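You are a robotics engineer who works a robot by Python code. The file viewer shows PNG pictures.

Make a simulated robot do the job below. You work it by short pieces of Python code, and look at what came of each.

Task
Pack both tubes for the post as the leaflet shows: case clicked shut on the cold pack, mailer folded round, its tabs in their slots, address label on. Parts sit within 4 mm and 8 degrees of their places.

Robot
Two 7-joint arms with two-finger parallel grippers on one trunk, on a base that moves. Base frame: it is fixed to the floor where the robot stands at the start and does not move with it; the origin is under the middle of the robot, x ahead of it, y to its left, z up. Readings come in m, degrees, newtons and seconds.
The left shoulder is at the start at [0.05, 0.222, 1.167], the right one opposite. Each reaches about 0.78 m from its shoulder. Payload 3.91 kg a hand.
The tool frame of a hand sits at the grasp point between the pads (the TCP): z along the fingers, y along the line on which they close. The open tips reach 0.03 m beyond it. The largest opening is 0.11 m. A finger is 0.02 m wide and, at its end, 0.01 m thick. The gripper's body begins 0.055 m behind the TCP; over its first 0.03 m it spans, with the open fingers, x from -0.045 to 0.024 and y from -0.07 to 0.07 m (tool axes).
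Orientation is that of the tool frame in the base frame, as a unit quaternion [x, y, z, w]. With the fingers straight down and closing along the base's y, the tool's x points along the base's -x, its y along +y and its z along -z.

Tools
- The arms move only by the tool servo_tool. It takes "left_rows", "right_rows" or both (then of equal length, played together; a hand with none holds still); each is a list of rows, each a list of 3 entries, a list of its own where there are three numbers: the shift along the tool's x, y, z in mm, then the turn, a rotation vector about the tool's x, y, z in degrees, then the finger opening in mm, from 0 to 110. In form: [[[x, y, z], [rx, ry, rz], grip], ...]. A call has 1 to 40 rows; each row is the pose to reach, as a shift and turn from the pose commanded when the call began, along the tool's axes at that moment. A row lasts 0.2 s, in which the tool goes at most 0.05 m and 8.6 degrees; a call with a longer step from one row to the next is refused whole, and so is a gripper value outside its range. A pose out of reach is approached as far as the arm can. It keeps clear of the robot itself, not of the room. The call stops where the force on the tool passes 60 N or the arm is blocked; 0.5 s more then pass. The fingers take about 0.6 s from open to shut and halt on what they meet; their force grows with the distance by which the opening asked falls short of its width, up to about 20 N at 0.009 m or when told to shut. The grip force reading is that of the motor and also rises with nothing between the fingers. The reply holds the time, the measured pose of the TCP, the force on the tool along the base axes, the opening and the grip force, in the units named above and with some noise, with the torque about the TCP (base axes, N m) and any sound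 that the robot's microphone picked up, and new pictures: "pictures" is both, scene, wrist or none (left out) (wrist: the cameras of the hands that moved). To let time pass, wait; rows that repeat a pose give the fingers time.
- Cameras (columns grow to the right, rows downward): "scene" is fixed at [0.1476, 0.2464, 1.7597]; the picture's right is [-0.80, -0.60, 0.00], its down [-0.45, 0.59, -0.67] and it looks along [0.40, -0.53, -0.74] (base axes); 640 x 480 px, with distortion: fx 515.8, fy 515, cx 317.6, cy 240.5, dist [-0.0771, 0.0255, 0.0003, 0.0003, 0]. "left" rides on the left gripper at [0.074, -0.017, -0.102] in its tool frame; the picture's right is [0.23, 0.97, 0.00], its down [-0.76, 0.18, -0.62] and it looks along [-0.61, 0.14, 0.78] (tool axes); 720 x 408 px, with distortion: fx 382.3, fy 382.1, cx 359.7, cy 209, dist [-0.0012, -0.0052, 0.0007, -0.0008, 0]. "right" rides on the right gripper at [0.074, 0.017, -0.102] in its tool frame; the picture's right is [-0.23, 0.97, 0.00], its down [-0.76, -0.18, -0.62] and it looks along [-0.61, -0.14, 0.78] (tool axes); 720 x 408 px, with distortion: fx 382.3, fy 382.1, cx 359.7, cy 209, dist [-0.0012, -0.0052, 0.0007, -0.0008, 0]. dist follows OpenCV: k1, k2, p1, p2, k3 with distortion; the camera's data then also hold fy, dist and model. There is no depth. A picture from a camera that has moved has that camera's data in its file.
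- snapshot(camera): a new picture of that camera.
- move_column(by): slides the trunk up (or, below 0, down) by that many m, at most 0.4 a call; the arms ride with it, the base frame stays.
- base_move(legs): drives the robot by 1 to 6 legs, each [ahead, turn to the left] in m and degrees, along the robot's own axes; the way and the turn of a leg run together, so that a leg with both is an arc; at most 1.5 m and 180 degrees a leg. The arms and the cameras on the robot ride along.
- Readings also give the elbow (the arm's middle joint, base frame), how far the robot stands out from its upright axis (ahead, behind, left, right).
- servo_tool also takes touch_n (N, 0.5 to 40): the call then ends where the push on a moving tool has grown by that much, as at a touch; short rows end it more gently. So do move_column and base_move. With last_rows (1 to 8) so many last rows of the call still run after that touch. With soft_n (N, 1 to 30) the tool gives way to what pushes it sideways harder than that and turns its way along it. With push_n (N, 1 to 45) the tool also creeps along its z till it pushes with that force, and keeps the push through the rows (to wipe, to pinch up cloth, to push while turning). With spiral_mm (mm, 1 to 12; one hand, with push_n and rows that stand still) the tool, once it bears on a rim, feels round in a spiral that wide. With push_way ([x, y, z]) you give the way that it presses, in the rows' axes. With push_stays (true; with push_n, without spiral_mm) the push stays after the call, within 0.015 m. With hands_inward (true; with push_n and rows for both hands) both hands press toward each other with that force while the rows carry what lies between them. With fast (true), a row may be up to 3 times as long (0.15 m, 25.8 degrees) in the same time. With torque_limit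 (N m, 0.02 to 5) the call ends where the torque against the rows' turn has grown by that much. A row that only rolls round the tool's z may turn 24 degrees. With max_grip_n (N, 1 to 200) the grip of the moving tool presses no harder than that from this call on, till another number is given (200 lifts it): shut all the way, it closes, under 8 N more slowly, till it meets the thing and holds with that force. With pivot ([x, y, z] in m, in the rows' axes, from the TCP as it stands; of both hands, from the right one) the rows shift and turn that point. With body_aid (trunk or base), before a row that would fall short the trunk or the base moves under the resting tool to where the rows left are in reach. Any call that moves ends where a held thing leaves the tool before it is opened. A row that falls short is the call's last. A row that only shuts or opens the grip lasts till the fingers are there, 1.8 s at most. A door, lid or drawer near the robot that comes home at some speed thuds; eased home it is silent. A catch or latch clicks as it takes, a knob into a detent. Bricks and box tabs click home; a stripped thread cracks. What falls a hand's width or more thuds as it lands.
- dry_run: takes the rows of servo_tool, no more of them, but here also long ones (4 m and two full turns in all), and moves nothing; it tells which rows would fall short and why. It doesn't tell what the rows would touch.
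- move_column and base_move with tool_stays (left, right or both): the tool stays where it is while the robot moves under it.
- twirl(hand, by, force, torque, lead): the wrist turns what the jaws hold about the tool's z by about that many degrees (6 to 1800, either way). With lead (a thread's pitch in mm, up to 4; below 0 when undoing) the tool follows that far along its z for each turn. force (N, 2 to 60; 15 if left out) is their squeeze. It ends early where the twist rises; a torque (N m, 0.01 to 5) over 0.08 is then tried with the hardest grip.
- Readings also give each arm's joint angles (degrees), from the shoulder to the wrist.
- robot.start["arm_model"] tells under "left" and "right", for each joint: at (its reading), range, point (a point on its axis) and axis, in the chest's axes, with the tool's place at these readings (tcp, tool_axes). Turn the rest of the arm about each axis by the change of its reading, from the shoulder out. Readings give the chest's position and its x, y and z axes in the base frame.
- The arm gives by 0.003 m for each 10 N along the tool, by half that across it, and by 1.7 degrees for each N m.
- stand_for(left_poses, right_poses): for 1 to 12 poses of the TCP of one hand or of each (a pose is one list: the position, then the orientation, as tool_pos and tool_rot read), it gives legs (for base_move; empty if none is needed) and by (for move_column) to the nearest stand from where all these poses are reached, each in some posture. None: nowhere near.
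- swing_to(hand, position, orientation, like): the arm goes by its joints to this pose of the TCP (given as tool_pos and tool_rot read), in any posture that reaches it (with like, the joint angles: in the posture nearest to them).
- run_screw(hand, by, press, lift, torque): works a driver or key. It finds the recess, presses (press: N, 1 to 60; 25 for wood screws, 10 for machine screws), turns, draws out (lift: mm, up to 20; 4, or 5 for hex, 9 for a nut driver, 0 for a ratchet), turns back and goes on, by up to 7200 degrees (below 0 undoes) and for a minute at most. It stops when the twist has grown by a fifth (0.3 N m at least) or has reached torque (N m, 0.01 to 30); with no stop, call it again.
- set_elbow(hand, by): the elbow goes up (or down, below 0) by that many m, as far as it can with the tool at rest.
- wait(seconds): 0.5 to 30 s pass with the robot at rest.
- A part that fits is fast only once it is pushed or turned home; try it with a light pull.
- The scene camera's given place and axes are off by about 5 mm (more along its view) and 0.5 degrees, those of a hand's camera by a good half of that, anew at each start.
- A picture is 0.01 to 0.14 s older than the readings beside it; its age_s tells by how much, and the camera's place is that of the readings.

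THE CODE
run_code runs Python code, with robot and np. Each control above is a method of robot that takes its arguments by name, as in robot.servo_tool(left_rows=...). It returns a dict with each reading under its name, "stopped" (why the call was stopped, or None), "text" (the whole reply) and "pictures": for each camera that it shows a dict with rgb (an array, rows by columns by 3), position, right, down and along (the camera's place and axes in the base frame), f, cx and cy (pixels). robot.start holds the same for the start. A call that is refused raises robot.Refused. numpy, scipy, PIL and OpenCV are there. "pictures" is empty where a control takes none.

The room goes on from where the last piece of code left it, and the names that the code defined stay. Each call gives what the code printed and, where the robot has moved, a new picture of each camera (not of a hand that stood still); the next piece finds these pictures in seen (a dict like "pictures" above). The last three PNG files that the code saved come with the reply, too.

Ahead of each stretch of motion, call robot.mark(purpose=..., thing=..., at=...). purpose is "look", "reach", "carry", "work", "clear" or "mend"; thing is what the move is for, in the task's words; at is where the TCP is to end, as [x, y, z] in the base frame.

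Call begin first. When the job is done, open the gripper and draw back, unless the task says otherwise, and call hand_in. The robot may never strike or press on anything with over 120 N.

Request:
begin()

```text
The code runs in /workdir/runs/start0.
t: 0.0
left_tool_pos: [0.425, -0.0456, 1.0713]
left_tool_rot: [0.0, 1.0, -0.001, 0.0]
left_wrist_force: [-0.1, 0.6, 0.1]
left_wrist_torque: [0.03, -0.05, 0.0]
left_opening: 0.11
left_finger_force: 0.0
left_joint angles: [110.3, 4.7, -97.8, 81.2, -69.1, 87.4, -105.2]
left_elbow: [0.3299, 0.2281, 1.2682]
right_tool_pos: [0.1604, -0.5542, 1.1101]
right_tool_rot: [0.0, 1.0, 0.0, 0.0]
right_wrist_force: [-0.9, 0.0, 0.0]
right_wrist_torque: [0.02, 0.03, 0.03]
right_opening: 0.1103
right_finger_force: 0.0
right_joint angles: [103.0, 16.2, 69.4, 108.7, 72.4, 101.6, 51.1]
right_elbow: [0.3242, -0.3211, 1.2386]
trunk travel left (down, up): [-0.409, 0.074]
robot x, y, heading: [0.0013, 0.0, 0.1]
stands out: [0.47, 0.293, 0.293, 0.624]
chest position: [-0.0001, 0.0005, 1.1658]
chest axes: [[1.0, 0.0, 0.0], [0.0, 1.0, 0.0], [0.0, 0.0, 1.0]]
at 0 s; pictures: scene, right, left
```

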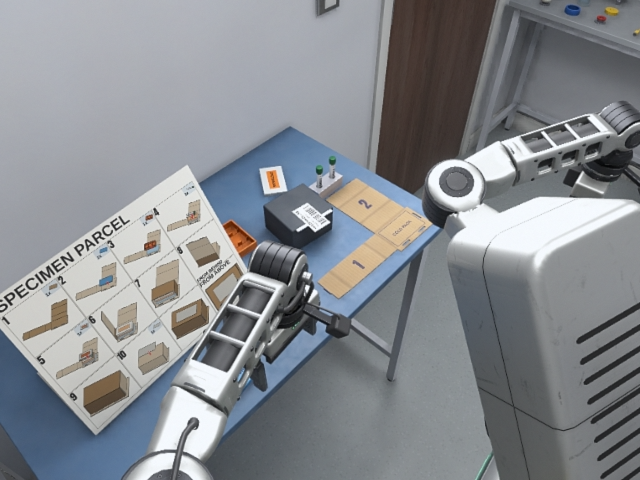

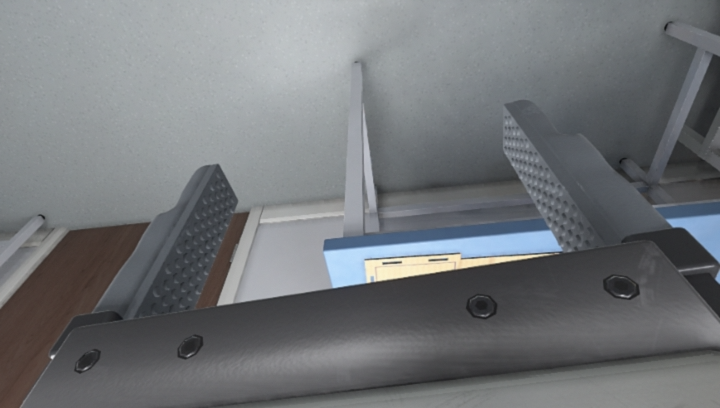

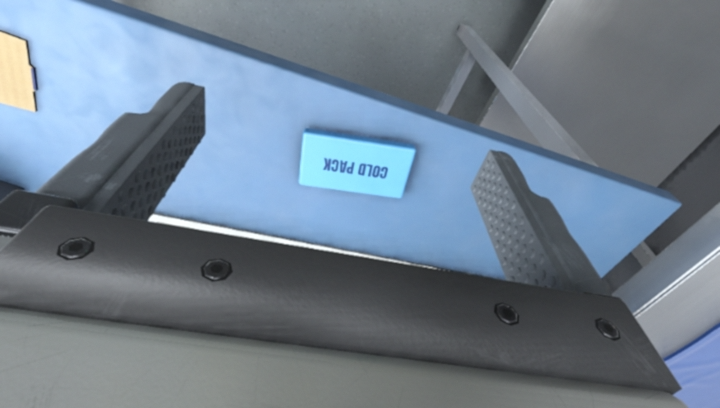

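```python
from PIL import Image
import cv2, os
print(os.getcwd(), os.listdir('.'))
st=robot.start
print(st.keys())
for k,v in st['pictures'].items():
    print(k,{a:(b if a!='rgb' else b.shape) for a,b in v.items()})
print(st['arm_model'])
def crop(img,x0,y0,x1,y1,s,name):
    c=Image.fromarray(img[y0:y1,x0:x1]).resize((int((x1-x0)*s),int((y1-y0)*s)),Image.LANCZOS); c.save(name)
sc=st['pictures']['scene']['rgb']
crop(sc,0,160,260,440,4,'a.png')
crop(sc,210,120,450,310,5,'b.png')
```

```text
/workdir/runs/start0 ['now.json', '.link', '.new', '.mark', '.shown', 'printed.txt', 'pics']
dict_keys(['stopped', 'text', 't', 'left_tool_pos', 'left_tool_rot', 'left_wrist_force', 'left_wrist_torque', 'left_opening', 'left_finger_force', 'left_joint angles', 'left_elbow', 'right_tool_pos', 'right_tool_rot', 'right_wrist_force', 'right_wrist_torque', 'right_opening', 'right_finger_force', 'right_joint angles', 'right_elbow', 'trunk travel left (down, up)', 'robot x, y, heading', 'stands out', 'chest position', 'chest axes', 'pictures', 'arm_model'])
scene {'position': array([0.1476, 0.2464, 1.7597]), 'right': array([-0.797, -0.604,  0.   ]), 'down': array([-0.4485,  0.5919, -0.6697]), 'along': array([ 0.4045, -0.5337, -0.7427]), 'f': 515.8, 'cx': 317.6, 'cy': 240.5, 'fy': 515.0, 'dist': array([-0.0771,  0.0255,  0.0003,  0.0003,  0.    ]), 'model': 'radial', 'age_s': 0.019, 'rgb': (480, 640, 3)}
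right {'position': array([ 0.0854, -0.537 ,  1.2121]), 'right': array([ 0.2277,  0.9737, -0.0017]), 'down': array([ 0.7611, -0.1769,  0.624 ]), 'along': array([ 0.6073, -0.1434, -0.7814]), 'f': 382.3, 'cx': 359.7, 'cy': 209.0, 'fy': 382.1, 'dist': array([-0.0012, -0.0052,  0.0007, -0.0008,  0.    ]), 'model': 'radial', 'age_s': 0.022, 'rgb': (408, 720, 3)}
left {'position': array([ 0.3503, -0.0646,  1.1749]), 'right': array([-2.305e-01,  9.731e-01,  5.000e-04]), 'down': array([0.7613, 0.18  , 0.6229]), 'along': array([ 0.6061,  0.1439, -0.7822]), 'f': 382.3, 'cx': 359.7, 'cy': 209.0, 'fy': 382.1, 'dist': array([-0.0012, -0.0052,  0.0007, -0.0008,  0.    ]), 'model': 'radial', 'age_s': 0.047, 'rgb': (408, 720, 3)}
{'left': {'at': [110.31, 4.66, -97.81, 81.24, -69.08, 87.37, -105.16], 'range': [[-66.0, 170.0], [-23.0, 147.0], [-147.0, 147.0], [2.0, 144.0], [-164.0, 164.0], [-115.0, 115.0], [-172.0, 172.0]], 'point': [[0.05, 0.1578, 0.0], [0.05, 0.2222, 0.0], [0.1335, 0.2295, 0.0309], [0.3306, 0.2267, 0.101], [0.373, 0.1425, 0.1039], [0.4247, -0.0462, 0.095], [0.4247, -0.0462, 0.04]], 'axis': [[0.0, -1.0, 0.0], [-0.3472, 0.0, 0.9378], [-0.9347, -0.0813, -0.346], [0.3336, 0.1354, -0.9329], [-0.2637, 0.9635, 0.0456], [0.9645, 0.2639, 0.0005], [-0.0006, 0.0002, 1.0]], 'slides': [False, False, False, False, False, False, False], 'tcp': [0.4248, -0.0462, -0.095], 'tool_axes': [[-1.0, -0.0024, -0.0006], [-0.0024, 1.0, -0.0002], [0.0006, -0.0002, -1.0]]}, 'right': {'at': [103.01, 16.18, 69.35, 108.69, 72.41, 101.57, 51.07], 'range': [[-66.0, 170.0], [-23.0, 147.0], [-147.0, 147.0], [2.0, 144.0], [-164.0, 164.0], [-115.0, 115.0], [-172.0, 172.0]], 'point': [[0.05, -0.1578, 0.0], [0.05, -0.2222, 0.0], [0.1335, -0.2471, 0.0193], [0.3218, -0.3231, 0.07], [0.2807, -0.4044, 0.0944], [0.1601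, -0.5536, 0.1337], [0.1601, -0.5536, 0.0787]], 'axis': [[0.0, -1.0, 0.0], [0.2251, 0.0, -0.9743], [0.9357, -0.2787, 0.2162], [0.1149, -0.3386, -0.9339], [-0.6158, -0.762, 0.2005], [0.7778, -0.6285, 0.0001], [0.0001, 0.0, -1.0]], 'slides': [False, False, False, False, False, False, False], 'tcp': [0.1601, -0.5536, -0.0563], 'tool_axes': [[-1.0, 0.0001, -0.0001], [0.0001, 1.0, 0.0], [0.0001, 0.0, -1.0]]}}
at 0 s; pictures: a.png, b.png
```

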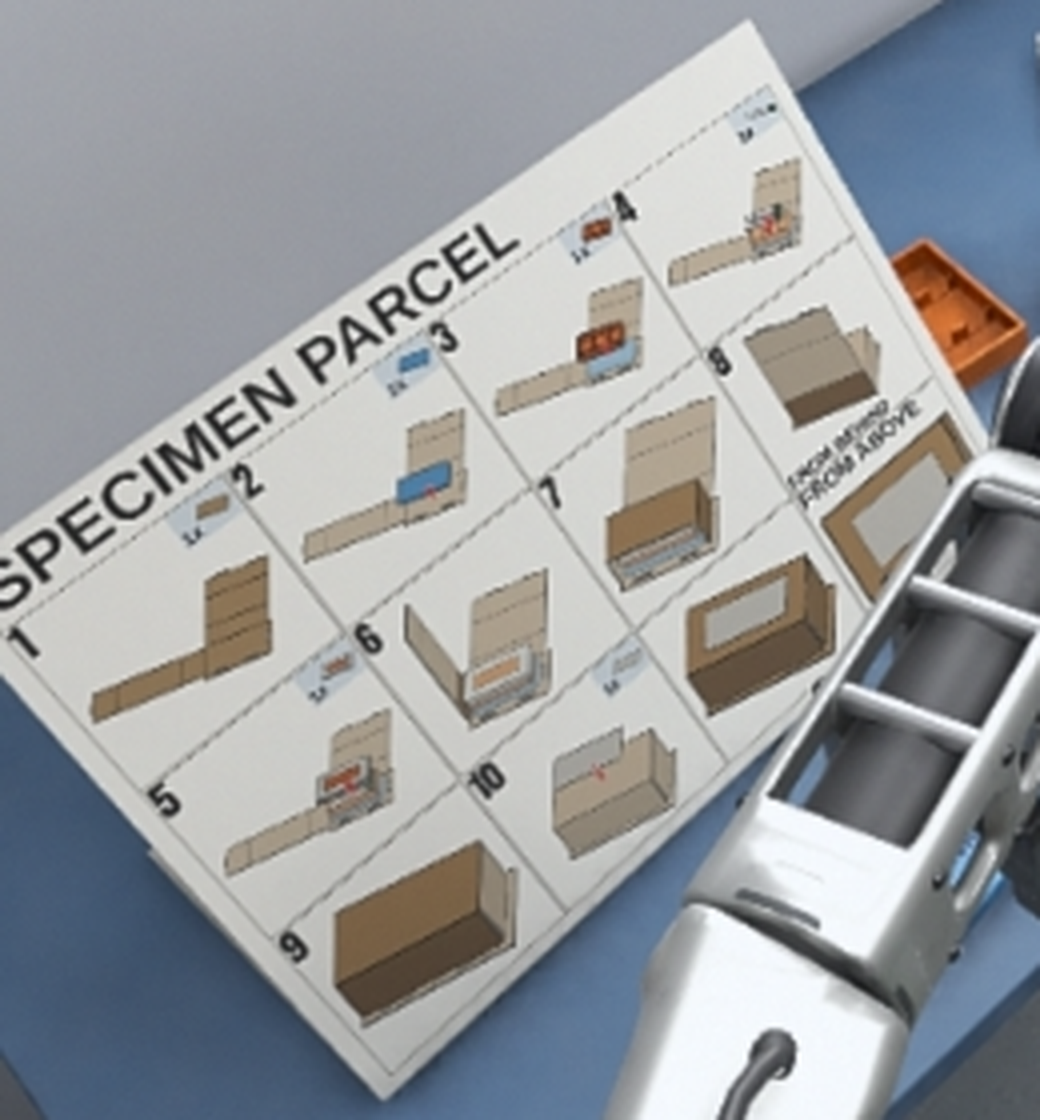

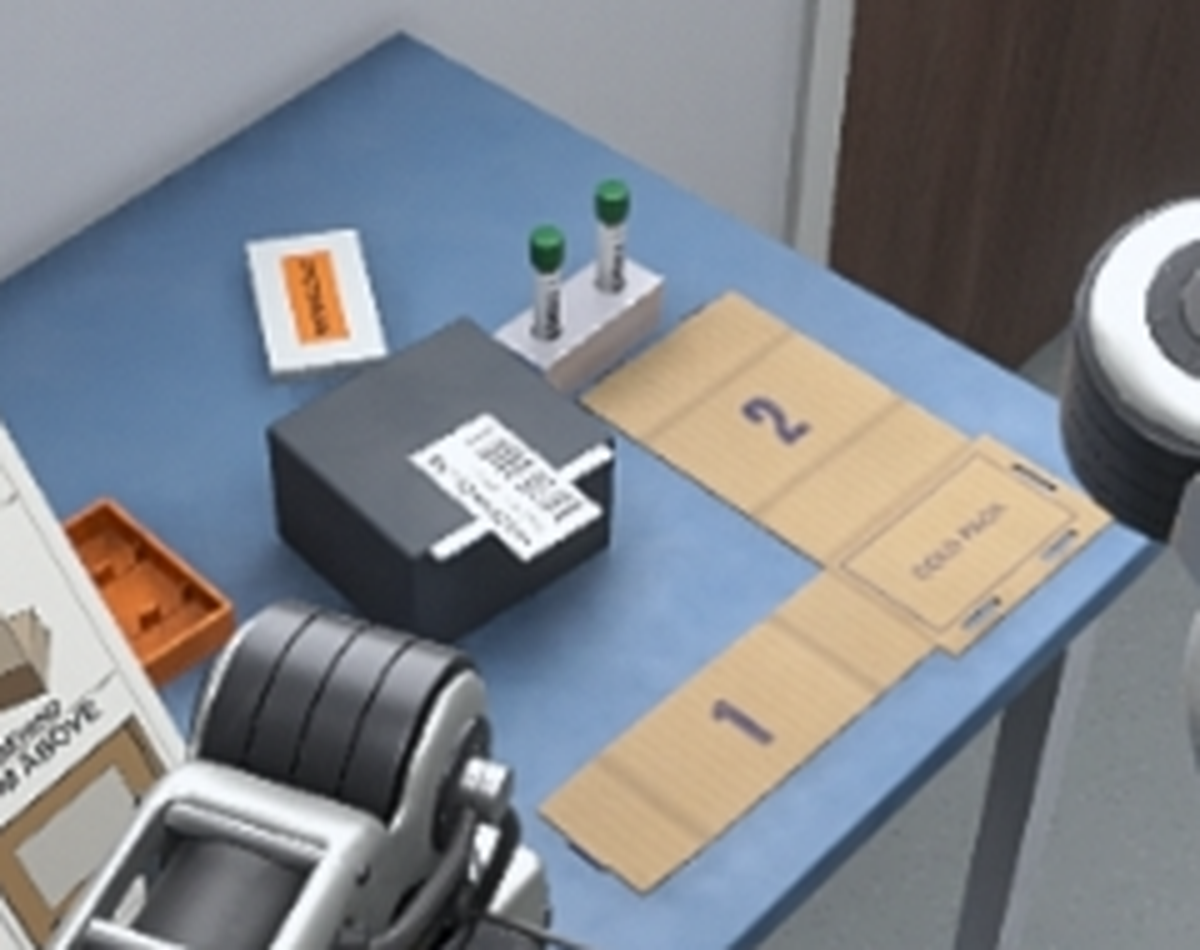

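```python
def avg(cam,n=8):
    ps=[robot.snapshot(camera=cam) for _ in range(n)]
    p=dict(ps[-1]['pictures'][cam])
    p['rgb']=np.mean([q['pictures'][cam]['rgb'].astype(float) for q in ps],0).round().astype(np.uint8)
    return p
S0=avg('scene',16); L0=avg('left'); R0=avg('right')
print(robot.snapshot(camera='scene')['text'])
def ray(p,uv):
    K=np.array([[p['f'],0,p['cx']],[0,p['fy'],p['cy']],[0,0,1]])
    n=cv2.undistortPoints(np.array(uv,float).reshape(-1,1,2),K,np.array(p['dist'])).reshape(-1,2)
    d=n[:,:1]*p['right']+n[:,1:]*p['down']+p['along']
    return d/np.linalg.norm(d,axis=1,keepdims=True)
def onz(p,uv,z):
    d=ray(p,uv); o=np.array(p['position'])
    return o+d*((z-o[2])/d[:,2:3])
def proj(p,X):
    X=np.array(X,float).reshape(-1,3)-p['position']
    c=np.stack([X@p['right'],X@p['down'],X@p['along']],1)
    K=np.array([[p['f'],0,p['cx']],[0,p['fy'],p['cy']],[0,0,1]])
    return cv2.projectPoints(c,np.zeros(3),np.zeros(3),K,np.array(p['dist']))[0].reshape(-1,2)
def tri(obs):
    A=np.zeros((3,3));b=np.zeros(3)
    for p,uv in obs:
        d=ray(p,[uv])[0];M=np.eye(3)-np.outer(d,d);A+=M;b+=M@p['position']
    X=np.linalg.solve(A,b)
    return X,[ (proj(p,X)[0]-uv).round(1) for p,uv in obs]
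np.set_printoptions(precision=4,suppress=True)
crop(S0['rgb'],0,260,130,440,7,'a.png')
crop(S0['rgb'],90,170,250,380,6,'b.png')
crop(L0['rgb'],0,0,720,408,2,'c.png')
```

```text
taken
at 0 s; pictures: a.png, b.png, c.png
```

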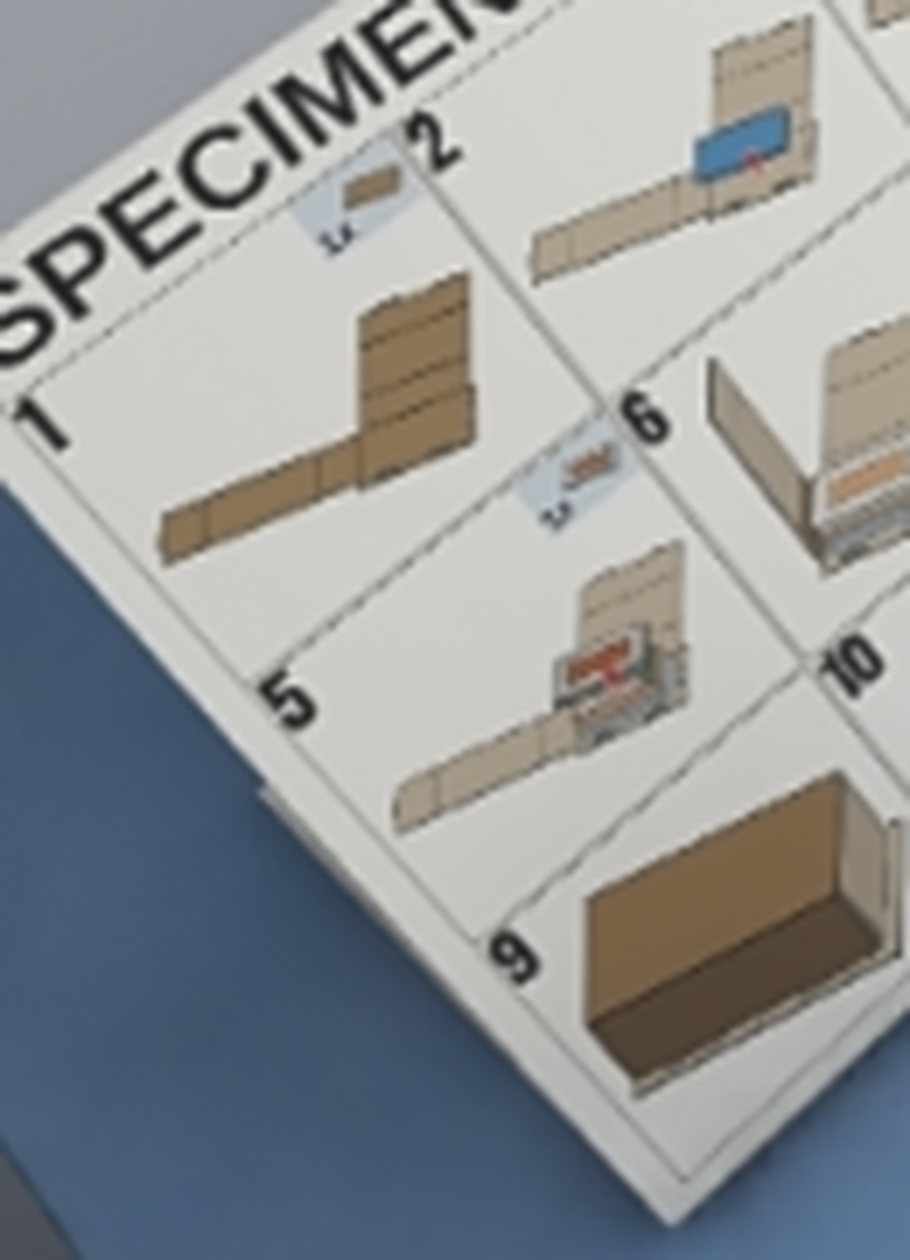

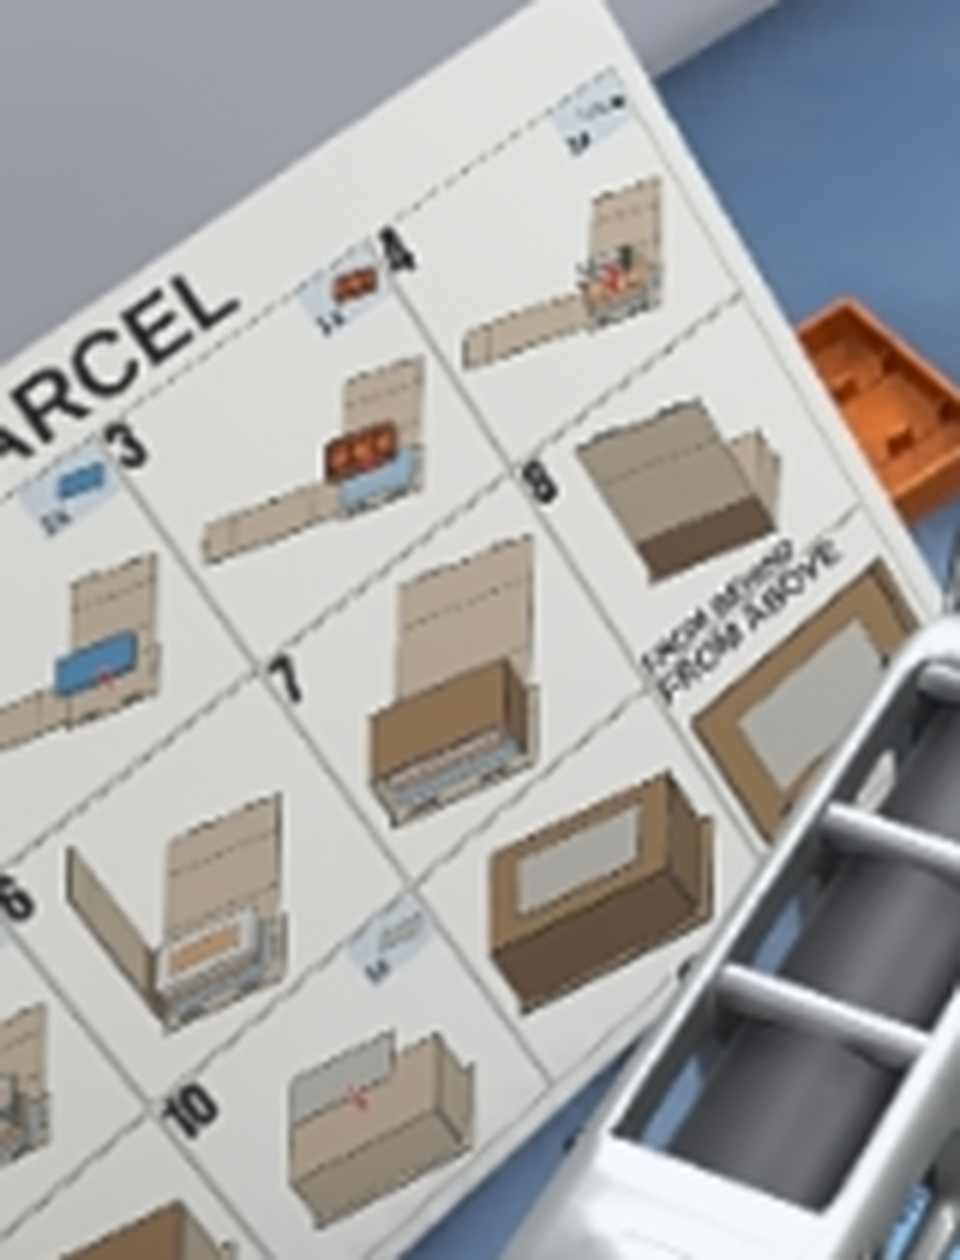

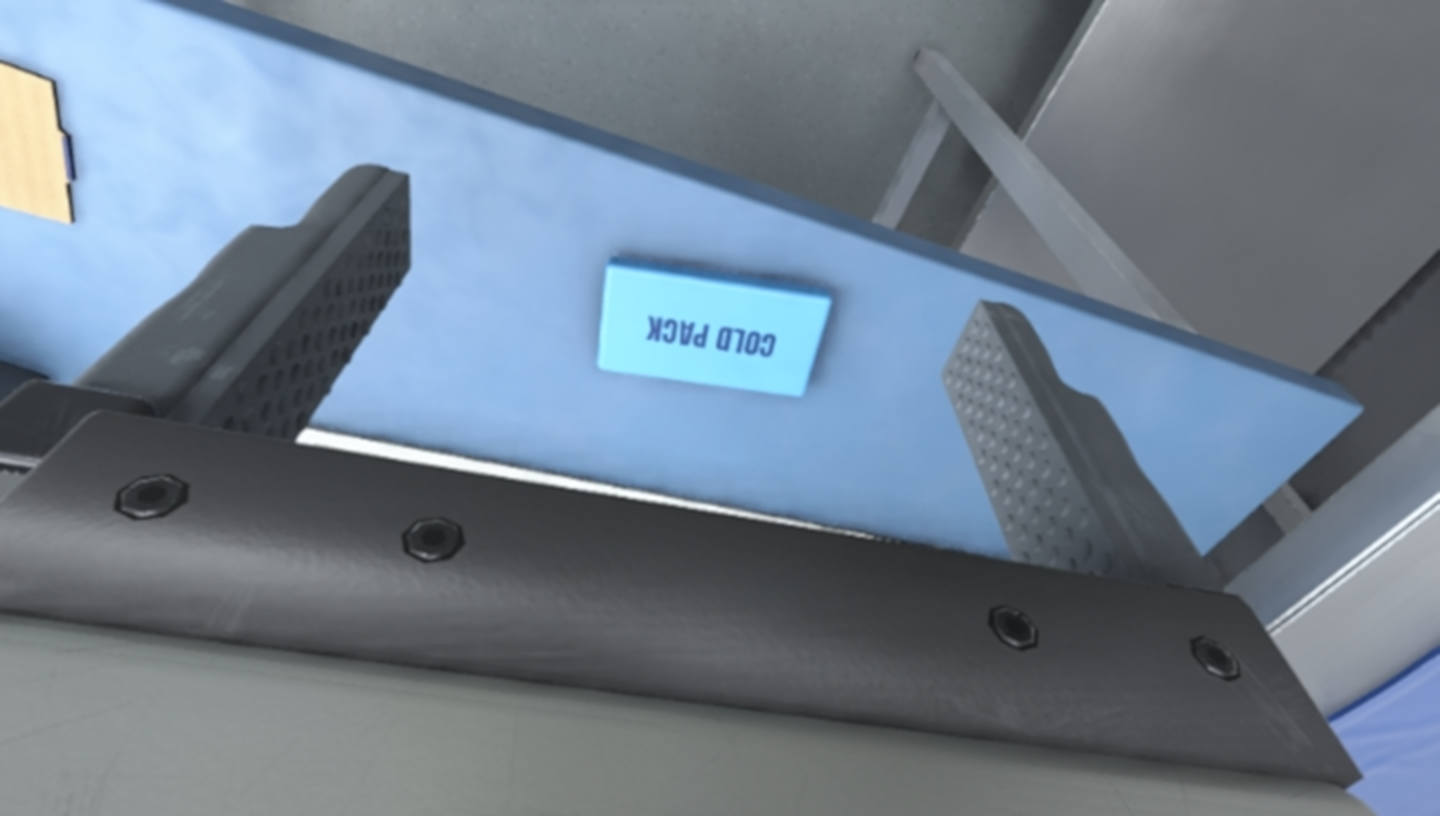

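```python
from PIL import ImageDraw
def gcrop(p,x0,y0,x1,y1,s,name,step=10,pts=None):
    img=p['rgb'] if isinstance(p,dict) else p
    c=Image.fromarray(img[y0:y1,x0:x1]).resize((int((x1-x0)*s),int((y1-y0)*s)),Image.BICUBIC)
    d=ImageDraw.Draw(c)
    for x in range((x0//step+1)*step,x1,step):
        X=(x-x0+.5)*s; d.line([X,0,X,8],fill='red'); d.text((X+2,8),str(x),fill='red')
    for y in range((y0//step+1)*step,y1,step):
        Y=(y-y0+.5)*s; d.line([0,Y,8,Y],fill='red'); d.text((10,Y-5),str(y),fill='red')
    if pts is not None:
        for u,v in pts:
            X=(u-x0+.5)*s;Y=(v-y0+.5)*s
            d.line([X-5,Y,X+5,Y],fill='red');d.line([X,Y-5,X,Y+5],fill='red')
    c.save(name)
gcrop(S0,310,170,450,305,8,'a.png')
gcrop(R0,310,220,580,300,5,'b.png')
gcrop(L0,0,10,80,130,8,'c.png')
```

```text
at 0 s; pictures: a.png, b.png, c.png
```

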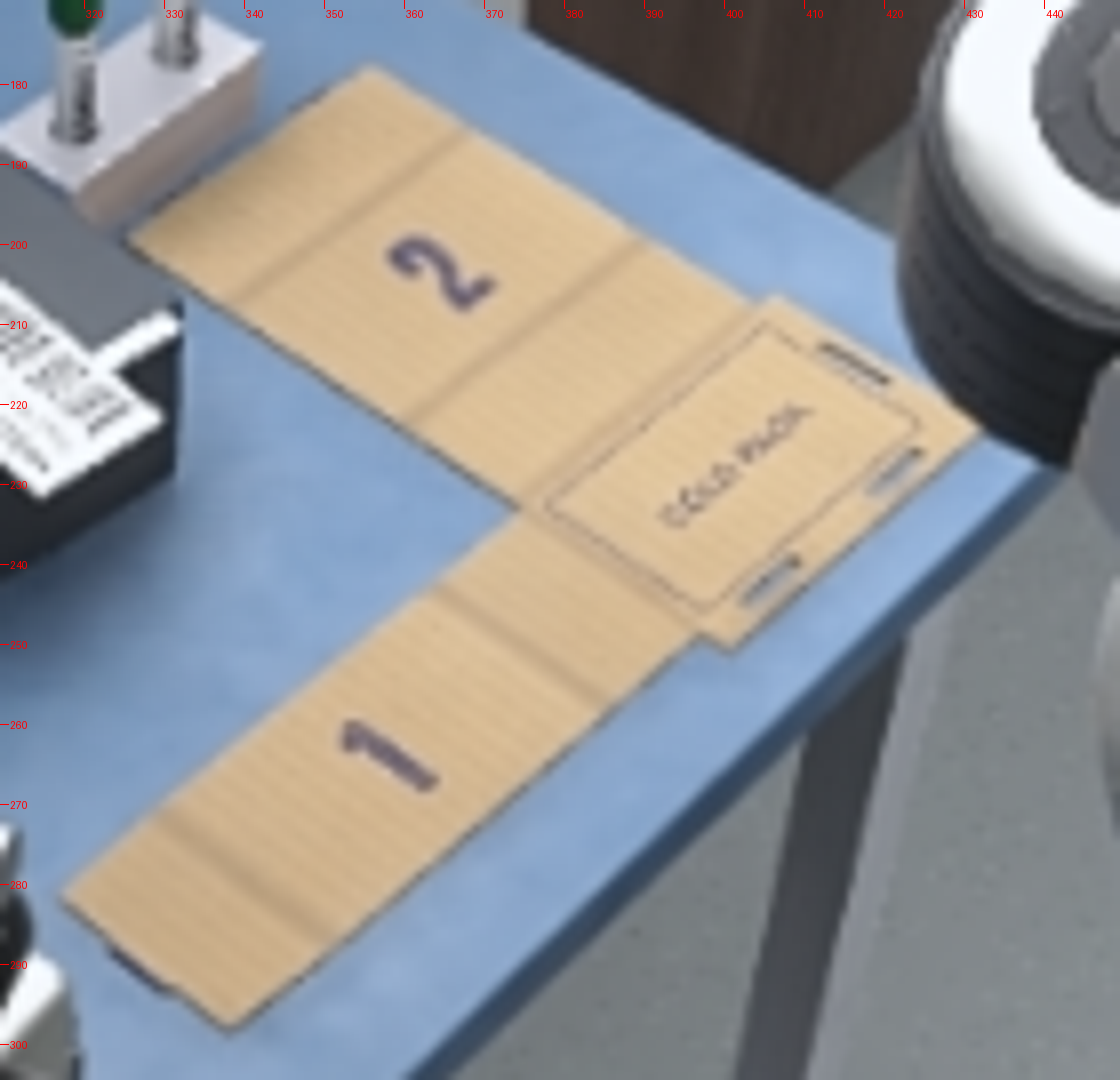

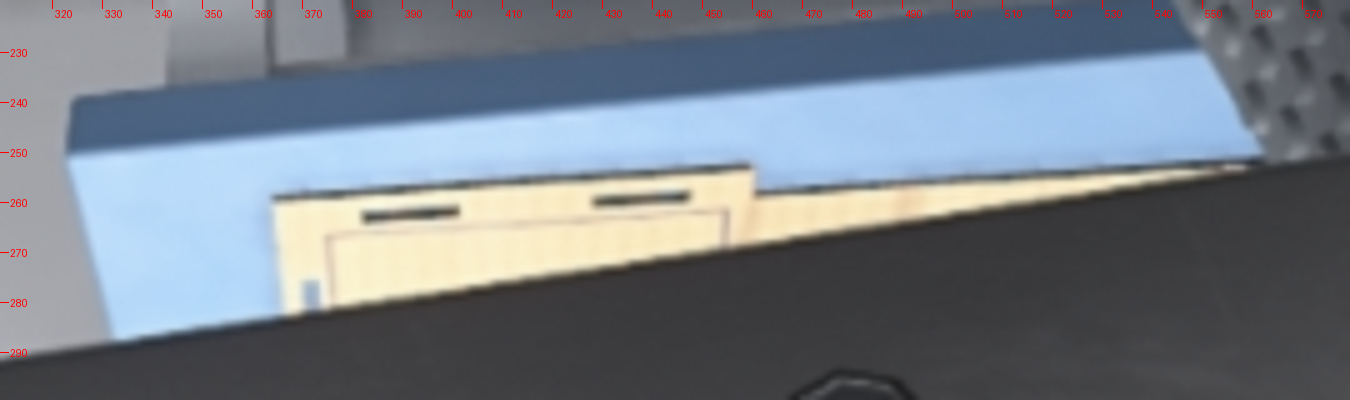

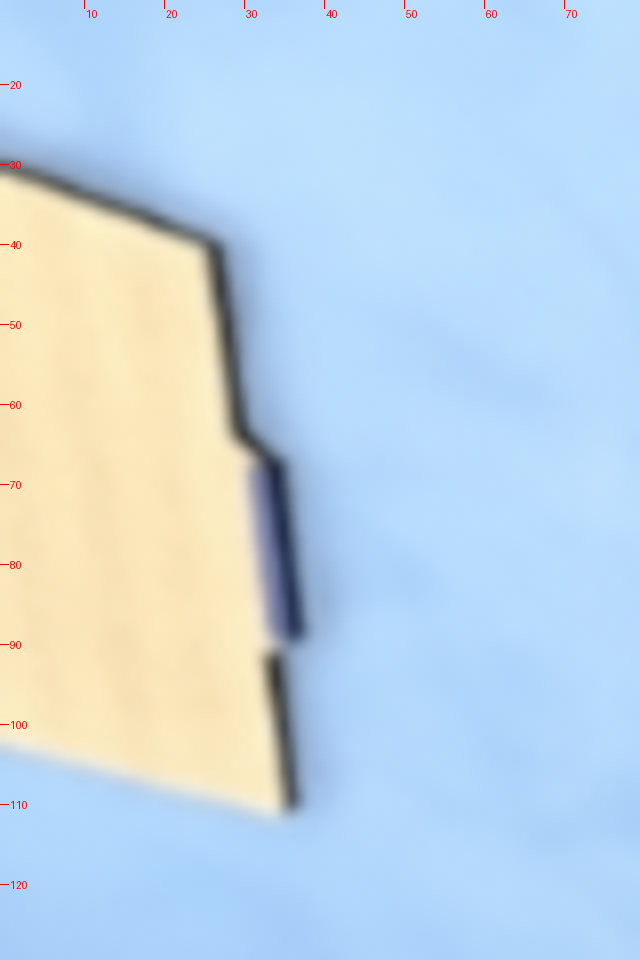

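```python
print(tri([(S0,(338,297.7)),(L0,(25,41))]))
print(tri([(S0,(317,281.5)),(L0,(34.8,111.5))]))
print(tri([(S0,(400.5,250.7)),(R0,(459.8,253.3))]))
print(tri([(S0,(432.3,222.8)),(R0,(364.3,259.7))]))
def ortho(p,z,xr,yr,res,name=None,step=0.02):
    # top view: up = +x, left = +y
    xs=np.arange(xr[1],xr[0],-res); ys=np.arange(yr[1],yr[0],-res)
    XX,YY=np.meshgrid(xs,ys,indexing='ij')
    P=np.stack([XX,YY,np.full_like(XX,z)],-1).reshape(-1,3)
    X=P-p['position']; c=np.stack([X@p['right'],X@p['down'],X@p['along']],1)
    a=c[:,0]/c[:,2];b=c[:,1]/c[:,2];r2=a*a+b*b;k1,k2,p1,p2,k3=p['dist']
    f=1+k1*r2+k2*r2*r2
    u=p['f']*(a*f+2*p1*a*b+p2*(r2+2*a*a))+p['cx'];v=p['fy']*(b*f+p1*(r2+2*b*b)+2*p2*a*b)+p['cy']
    bad=(c[:,2]<=0)|(r2>2); u[bad]=-1;v[bad]=-1
    im=cv2.remap(p['rgb'],u.reshape(XX.shape).astype(np.float32),v.reshape(XX.shape).astype(np.float32),cv2.INTER_CUBIC)
    I=Image.fromarray(im);d=ImageDraw.Draw(I)
    for x in np.arange(np.ceil(xr[0]/step)*step,xr[1],step):
        Y=(xr[1]-x)/res; d.line([0,Y,8,Y],fill='red'); d.text((10,Y-5),'%.0f'%(x*1000),fill='red')
    for y in np.arange(np.ceil(yr[0]/step)*step,yr[1],step):
        X=(yr[1]-y)/res; d.line([X,0,X,8],fill='red'); d.text((X-8,10),'%.0f'%(y*1000),fill='red')
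    if name: I.save(name)
    return im
```

```text
(array([ 0.4905, -0.2872,  0.8756]), [array([3. , 1.2]), array([4.3, 9.6])])
(array([ 0.5735, -0.3236,  0.8342]), [array([ 2.7, -0.6]), array([7.1, 4.8])])
(array([ 0.4656, -0.4919,  0.8566]), [array([0.1, 0.6]), array([-0.4,  1. ])])
(array([ 0.4505, -0.6173,  0.8555]), [array([0.1, 0.7]), array([-0.5,  1.2])])
at 0 s; pictures: none, as the robot has not moved
```

```python
ortho(S0,0.856,(0.35,1.05),(-0.75,0.45),0.001,'a.png',0.05)
ortho(L0,0.856,(0.35,0.75),(-0.4,0.45),0.0007,'b.png',0.05)
gcrop(S0,215,150,350,270,8,'c.png')
```

```text
at 0 s; pictures: a.png, b.png, c.png
```

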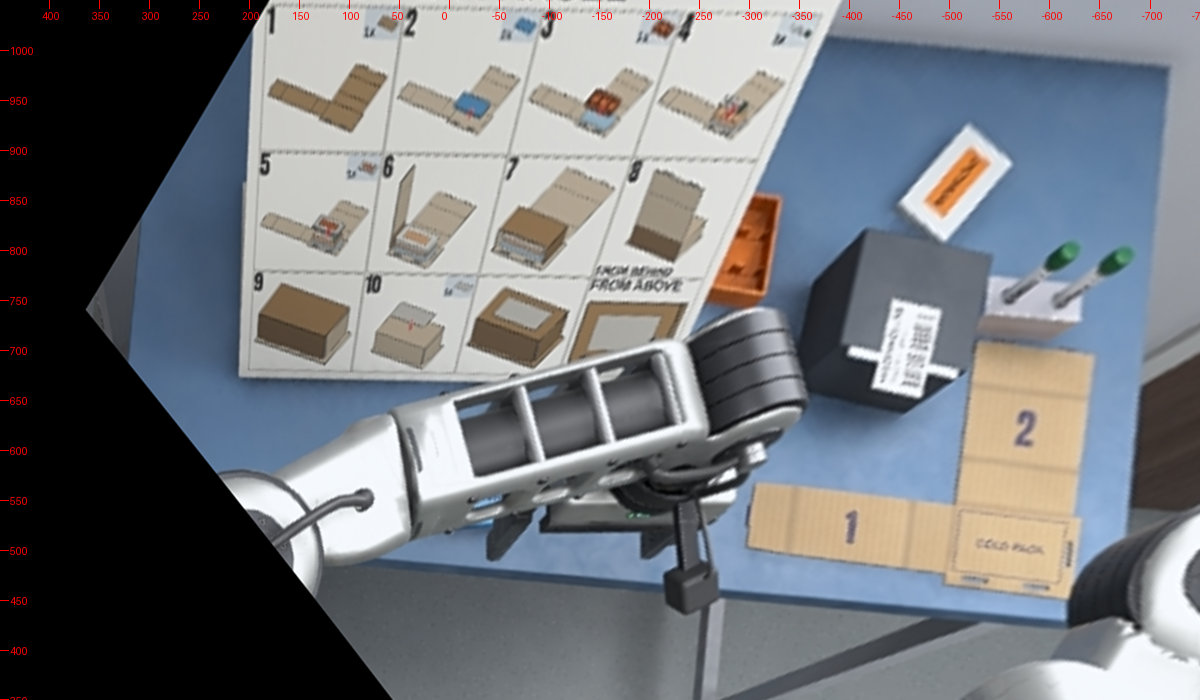

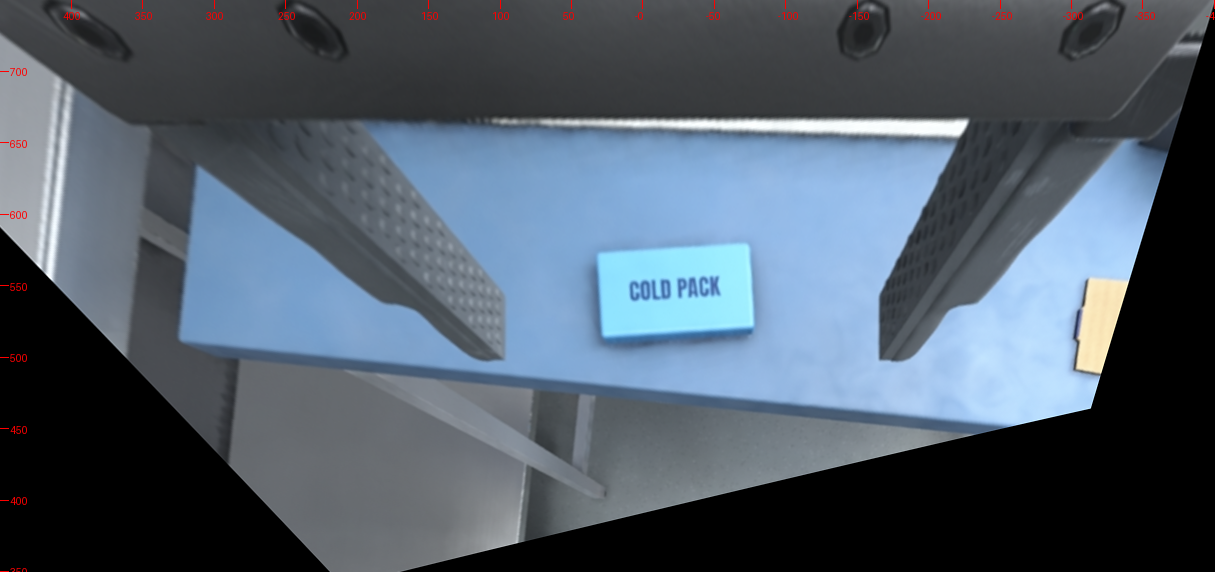

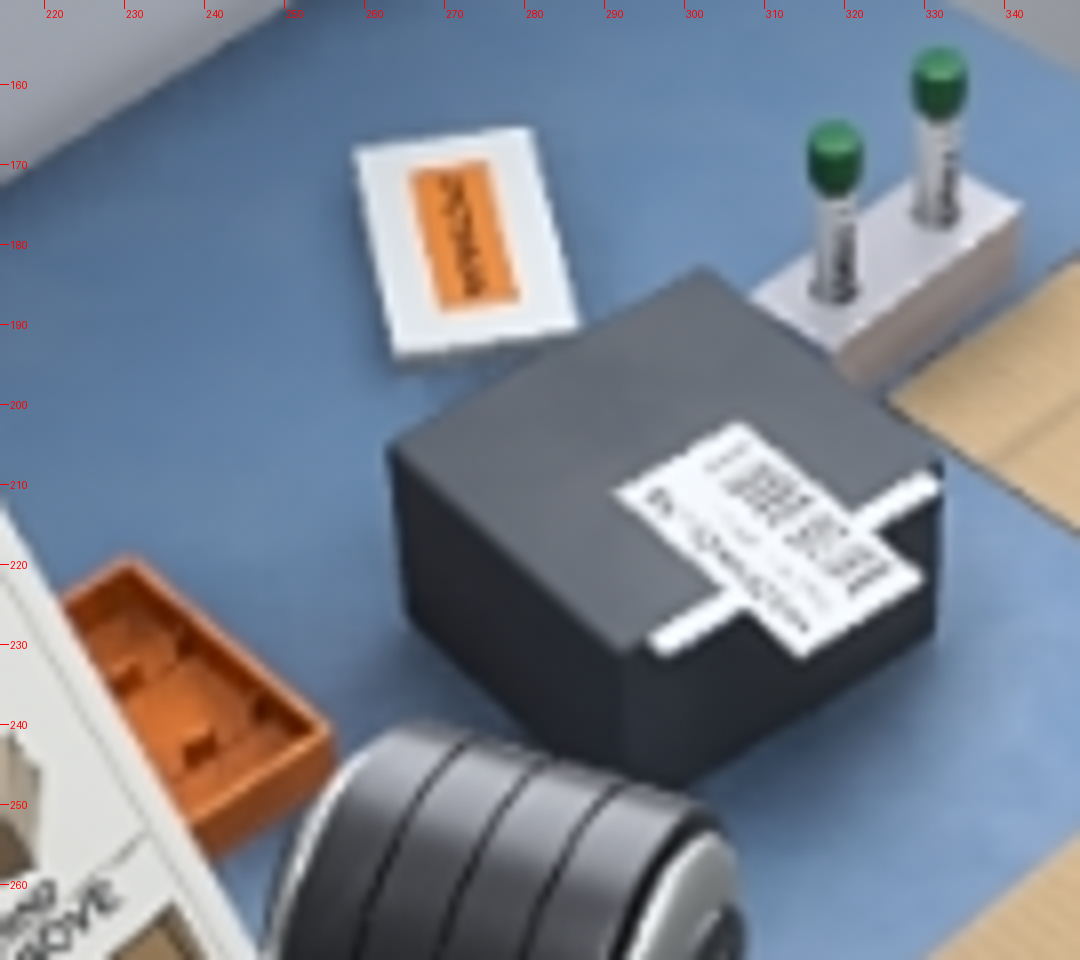

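```python
S0=avg('scene',40)
# leaflet plane
bl=onz(S0,[(96.5,434.5)],0.858)[0]; print(bl)
from scipy.optimize import least_squares
def lp(x):
    yaw,tilt,W,H,t=x
    e=np.array([np.sin(yaw),-np.cos(yaw),0]); n=np.array([np.cos(yaw),np.sin(yaw),0]); u=n*np.cos(tilt)+np.array([0,0,np.sin(tilt)])
    return e,u
def dl(p,a,b):
    a,b,p=map(np.array,(a,b,p)); d=(b-a)/np.linalg.norm(b-a); return d[0]*(p-a)[1]-d[1]*(p-a)[0]
def res(x):
    e,u=lp(x);W,H=x[2:4]
    c=proj(S0,[bl,bl+W*e,bl+W*e+H*u,bl+H*u])
    return [*(c[2]-(187,164.5)),dl((0,329),c[0],c[3]),dl((0,287.5),c[2],c[3]),dl((246.5,270),c[1],c[2]),dl((190,359.5),c[0],c[1])]
r=least_squares(res,[-0.08,1,0.44,0.35,0]);print(r.x,r.fun)
e,u=lp(r.x);W,H=r.x[2:4];print(bl+W*e,bl+W*e+H*u,bl+H*u)
LF=(bl,e,u,W,H)
def planeview(p,o,e,u,ar,br,res,name):
    A,B=np.meshgrid(np.arange(ar[0],ar[1],res),np.arange(br[1],br[0],-res))
    P=o+A[...,None]*e+B[...,None]*u
    X=P.reshape(-1,3)-p['position']; c=np.stack([X@p['right'],X@p['down'],X@p['along']],1)
    a=c[:,0]/c[:,2];b=c[:,1]/c[:,2];r2=a*a+b*b;k1,k2,p1,p2,k3=p['dist'];f=1+k1*r2+k2*r2*r2
    uu=p['f']*(a*f+2*p1*a*b+p2*(r2+2*a*a))+p['cx'];v=p['fy']*(b*f+p1*(r2+2*b*b)+2*p2*a*b)+p['cy']
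    bad=(c[:,2]<=0)|(r2>2); uu[bad]=-1;v[bad]=-1
    im=cv2.remap(p['rgb'],uu.reshape(A.shape).astype(np.float32),v.reshape(A.shape).astype(np.float32),cv2.INTER_LANCZOS4)
    Image.fromarray(im).save(name); return im
planeview(S0,bl,e,u,(0,W),(0,H),0.00035,'a.png')
planeview(S0,bl,e,u,(W/2,W),(H*.55,H*.92),0.00018,'b.png');
```

```text
[0.6714 0.2101 0.858 ]
[-0.0509  1.0238  0.417   0.3124  0.    ] [ 0.037   0.3695 -4.9977 -0.2322 -0.187   5.5167]
[ 0.6502 -0.2064  0.858 ] [ 0.8125 -0.2146  1.1248] [0.8337 0.2018 1.1248]
at 0 s; pictures: a.png, b.png
```

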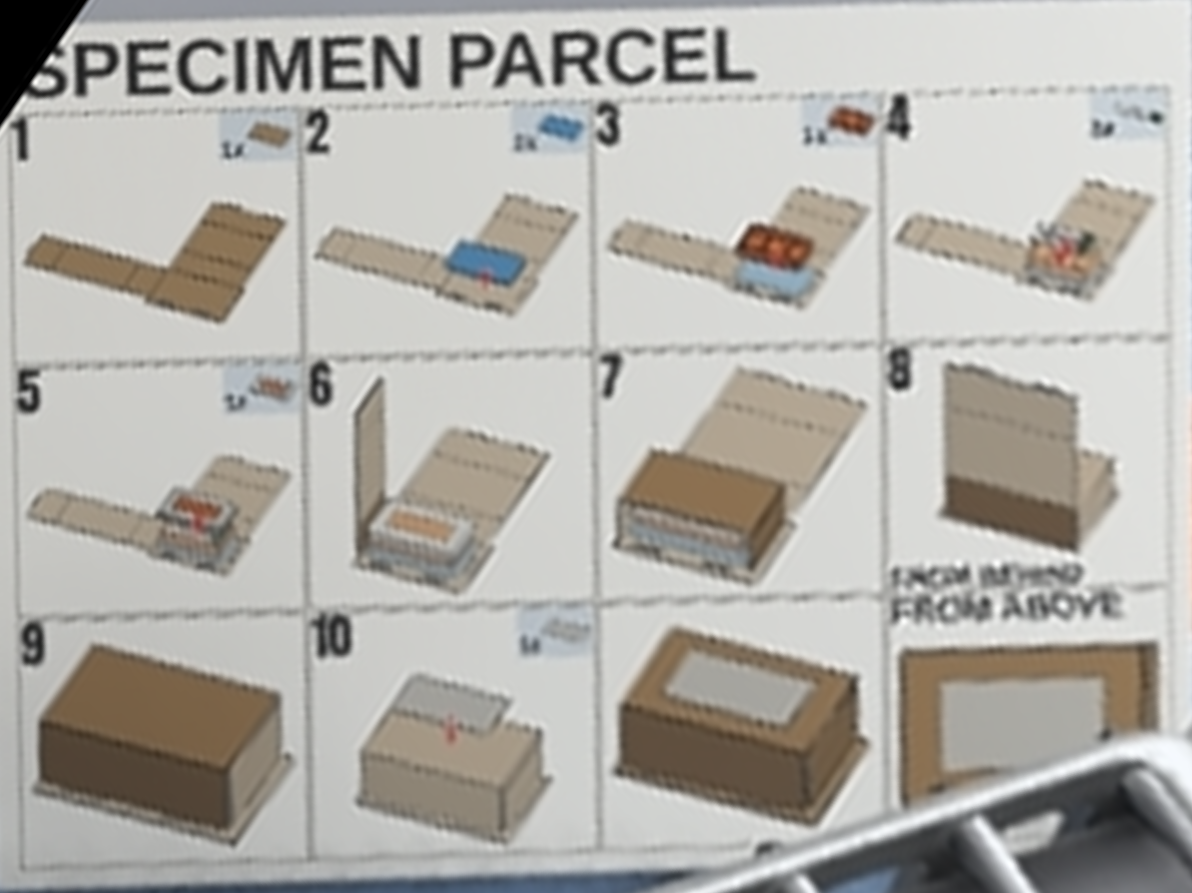

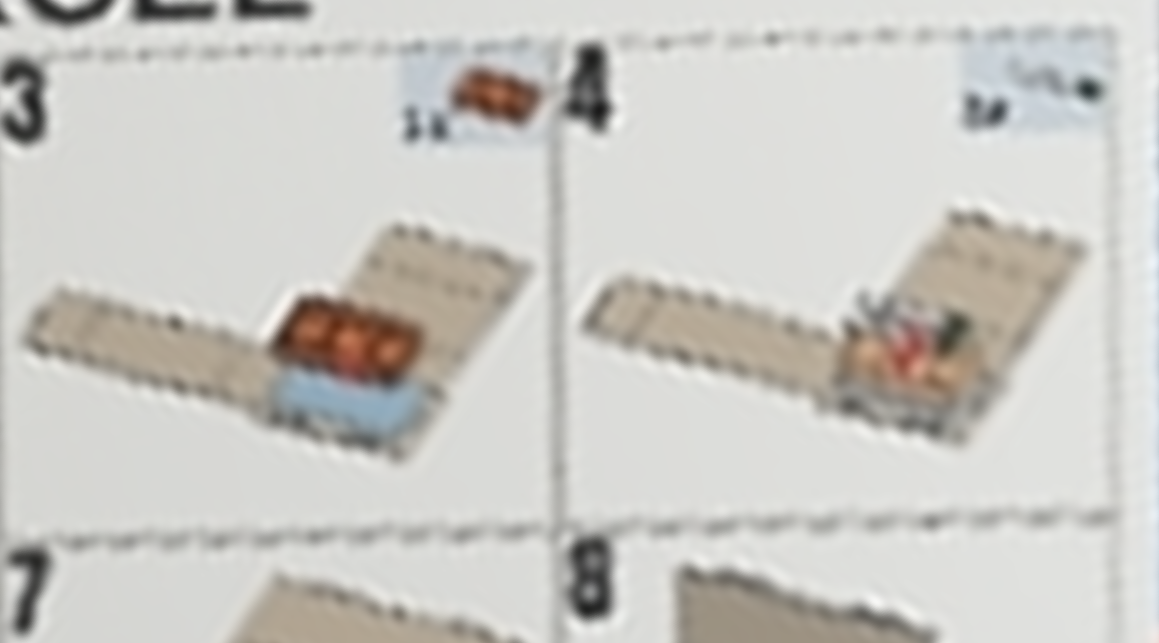

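```python
from scipy.spatial.transform import Rotation as Rot, Slerp
import pickle
state={'r':st}
def meas(h,r=None):
    r=r or state['r']; return np.array(r[h+'_tool_pos'],float),Rot.from_quat(r[h+'_tool_rot'])
for h,p in(('left',L0),('right',R0)):
    P,R=meas(h)
    print(h,R.inv().apply(p['position']-P),R.inv().apply([p['right'],p['down'],p['along']]))
    pts=[P+R.apply([x,y,z]) for x in(-.01,.01) for y in(-.055,.055) for z in(0.03,0)]
    gcrop(p,0,0,720,408,2,h+'.png',50,proj(p,pts))
for i in range(4):
    s=robot.snapshot(camera='left');print(s.keys(),s['pictures']['left']['position'],s['pictures']['left']['along'])
P,R=meas('left')
gcrop(S0,230,230,370,400,6,'a.png',10,proj(S0,[P+R.apply(v) for v in [[0,.06,.03],[0,-.06,.03],[.074,-.017,-.102],[.024,.07,-.055],[.024,-.07,-.055],[.024,.07,-.085],[0,0,-.19]]]))
```

```text
left [ 0.0747 -0.0192 -0.1036] [[ 0.2305  0.9731 -0.0024]
 [-0.7613  0.1788 -0.6233]
 [-0.6061  0.1455  0.7819]]
right [ 0.075   0.0172 -0.102 ] [[-0.2277  0.9737  0.0017]
 [-0.7611 -0.1769 -0.624 ]
 [-0.6073 -0.1434  0.7814]]
dict_keys(['stopped', 'text', 'taken', 'pictures']) [ 0.3503 -0.0646  1.1749] [ 0.6061  0.1439 -0.7822]
dict_keys(['stopped', 'text', 'taken', 'pictures']) [ 0.3503 -0.0646  1.1749] [ 0.6061  0.1439 -0.7822]
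dict_keys(['stopped', 'text', 'taken', 'pictures']) [ 0.3503 -0.0646  1.1749] [ 0.6061  0.1439 -0.7822]
dict_keys(['stopped', 'text', 'taken', 'pictures']) [ 0.3503 -0.0646  1.1749] [ 0.6061  0.1439 -0.7822]
at 0 s; pictures: left.png, right.png, a.png
```

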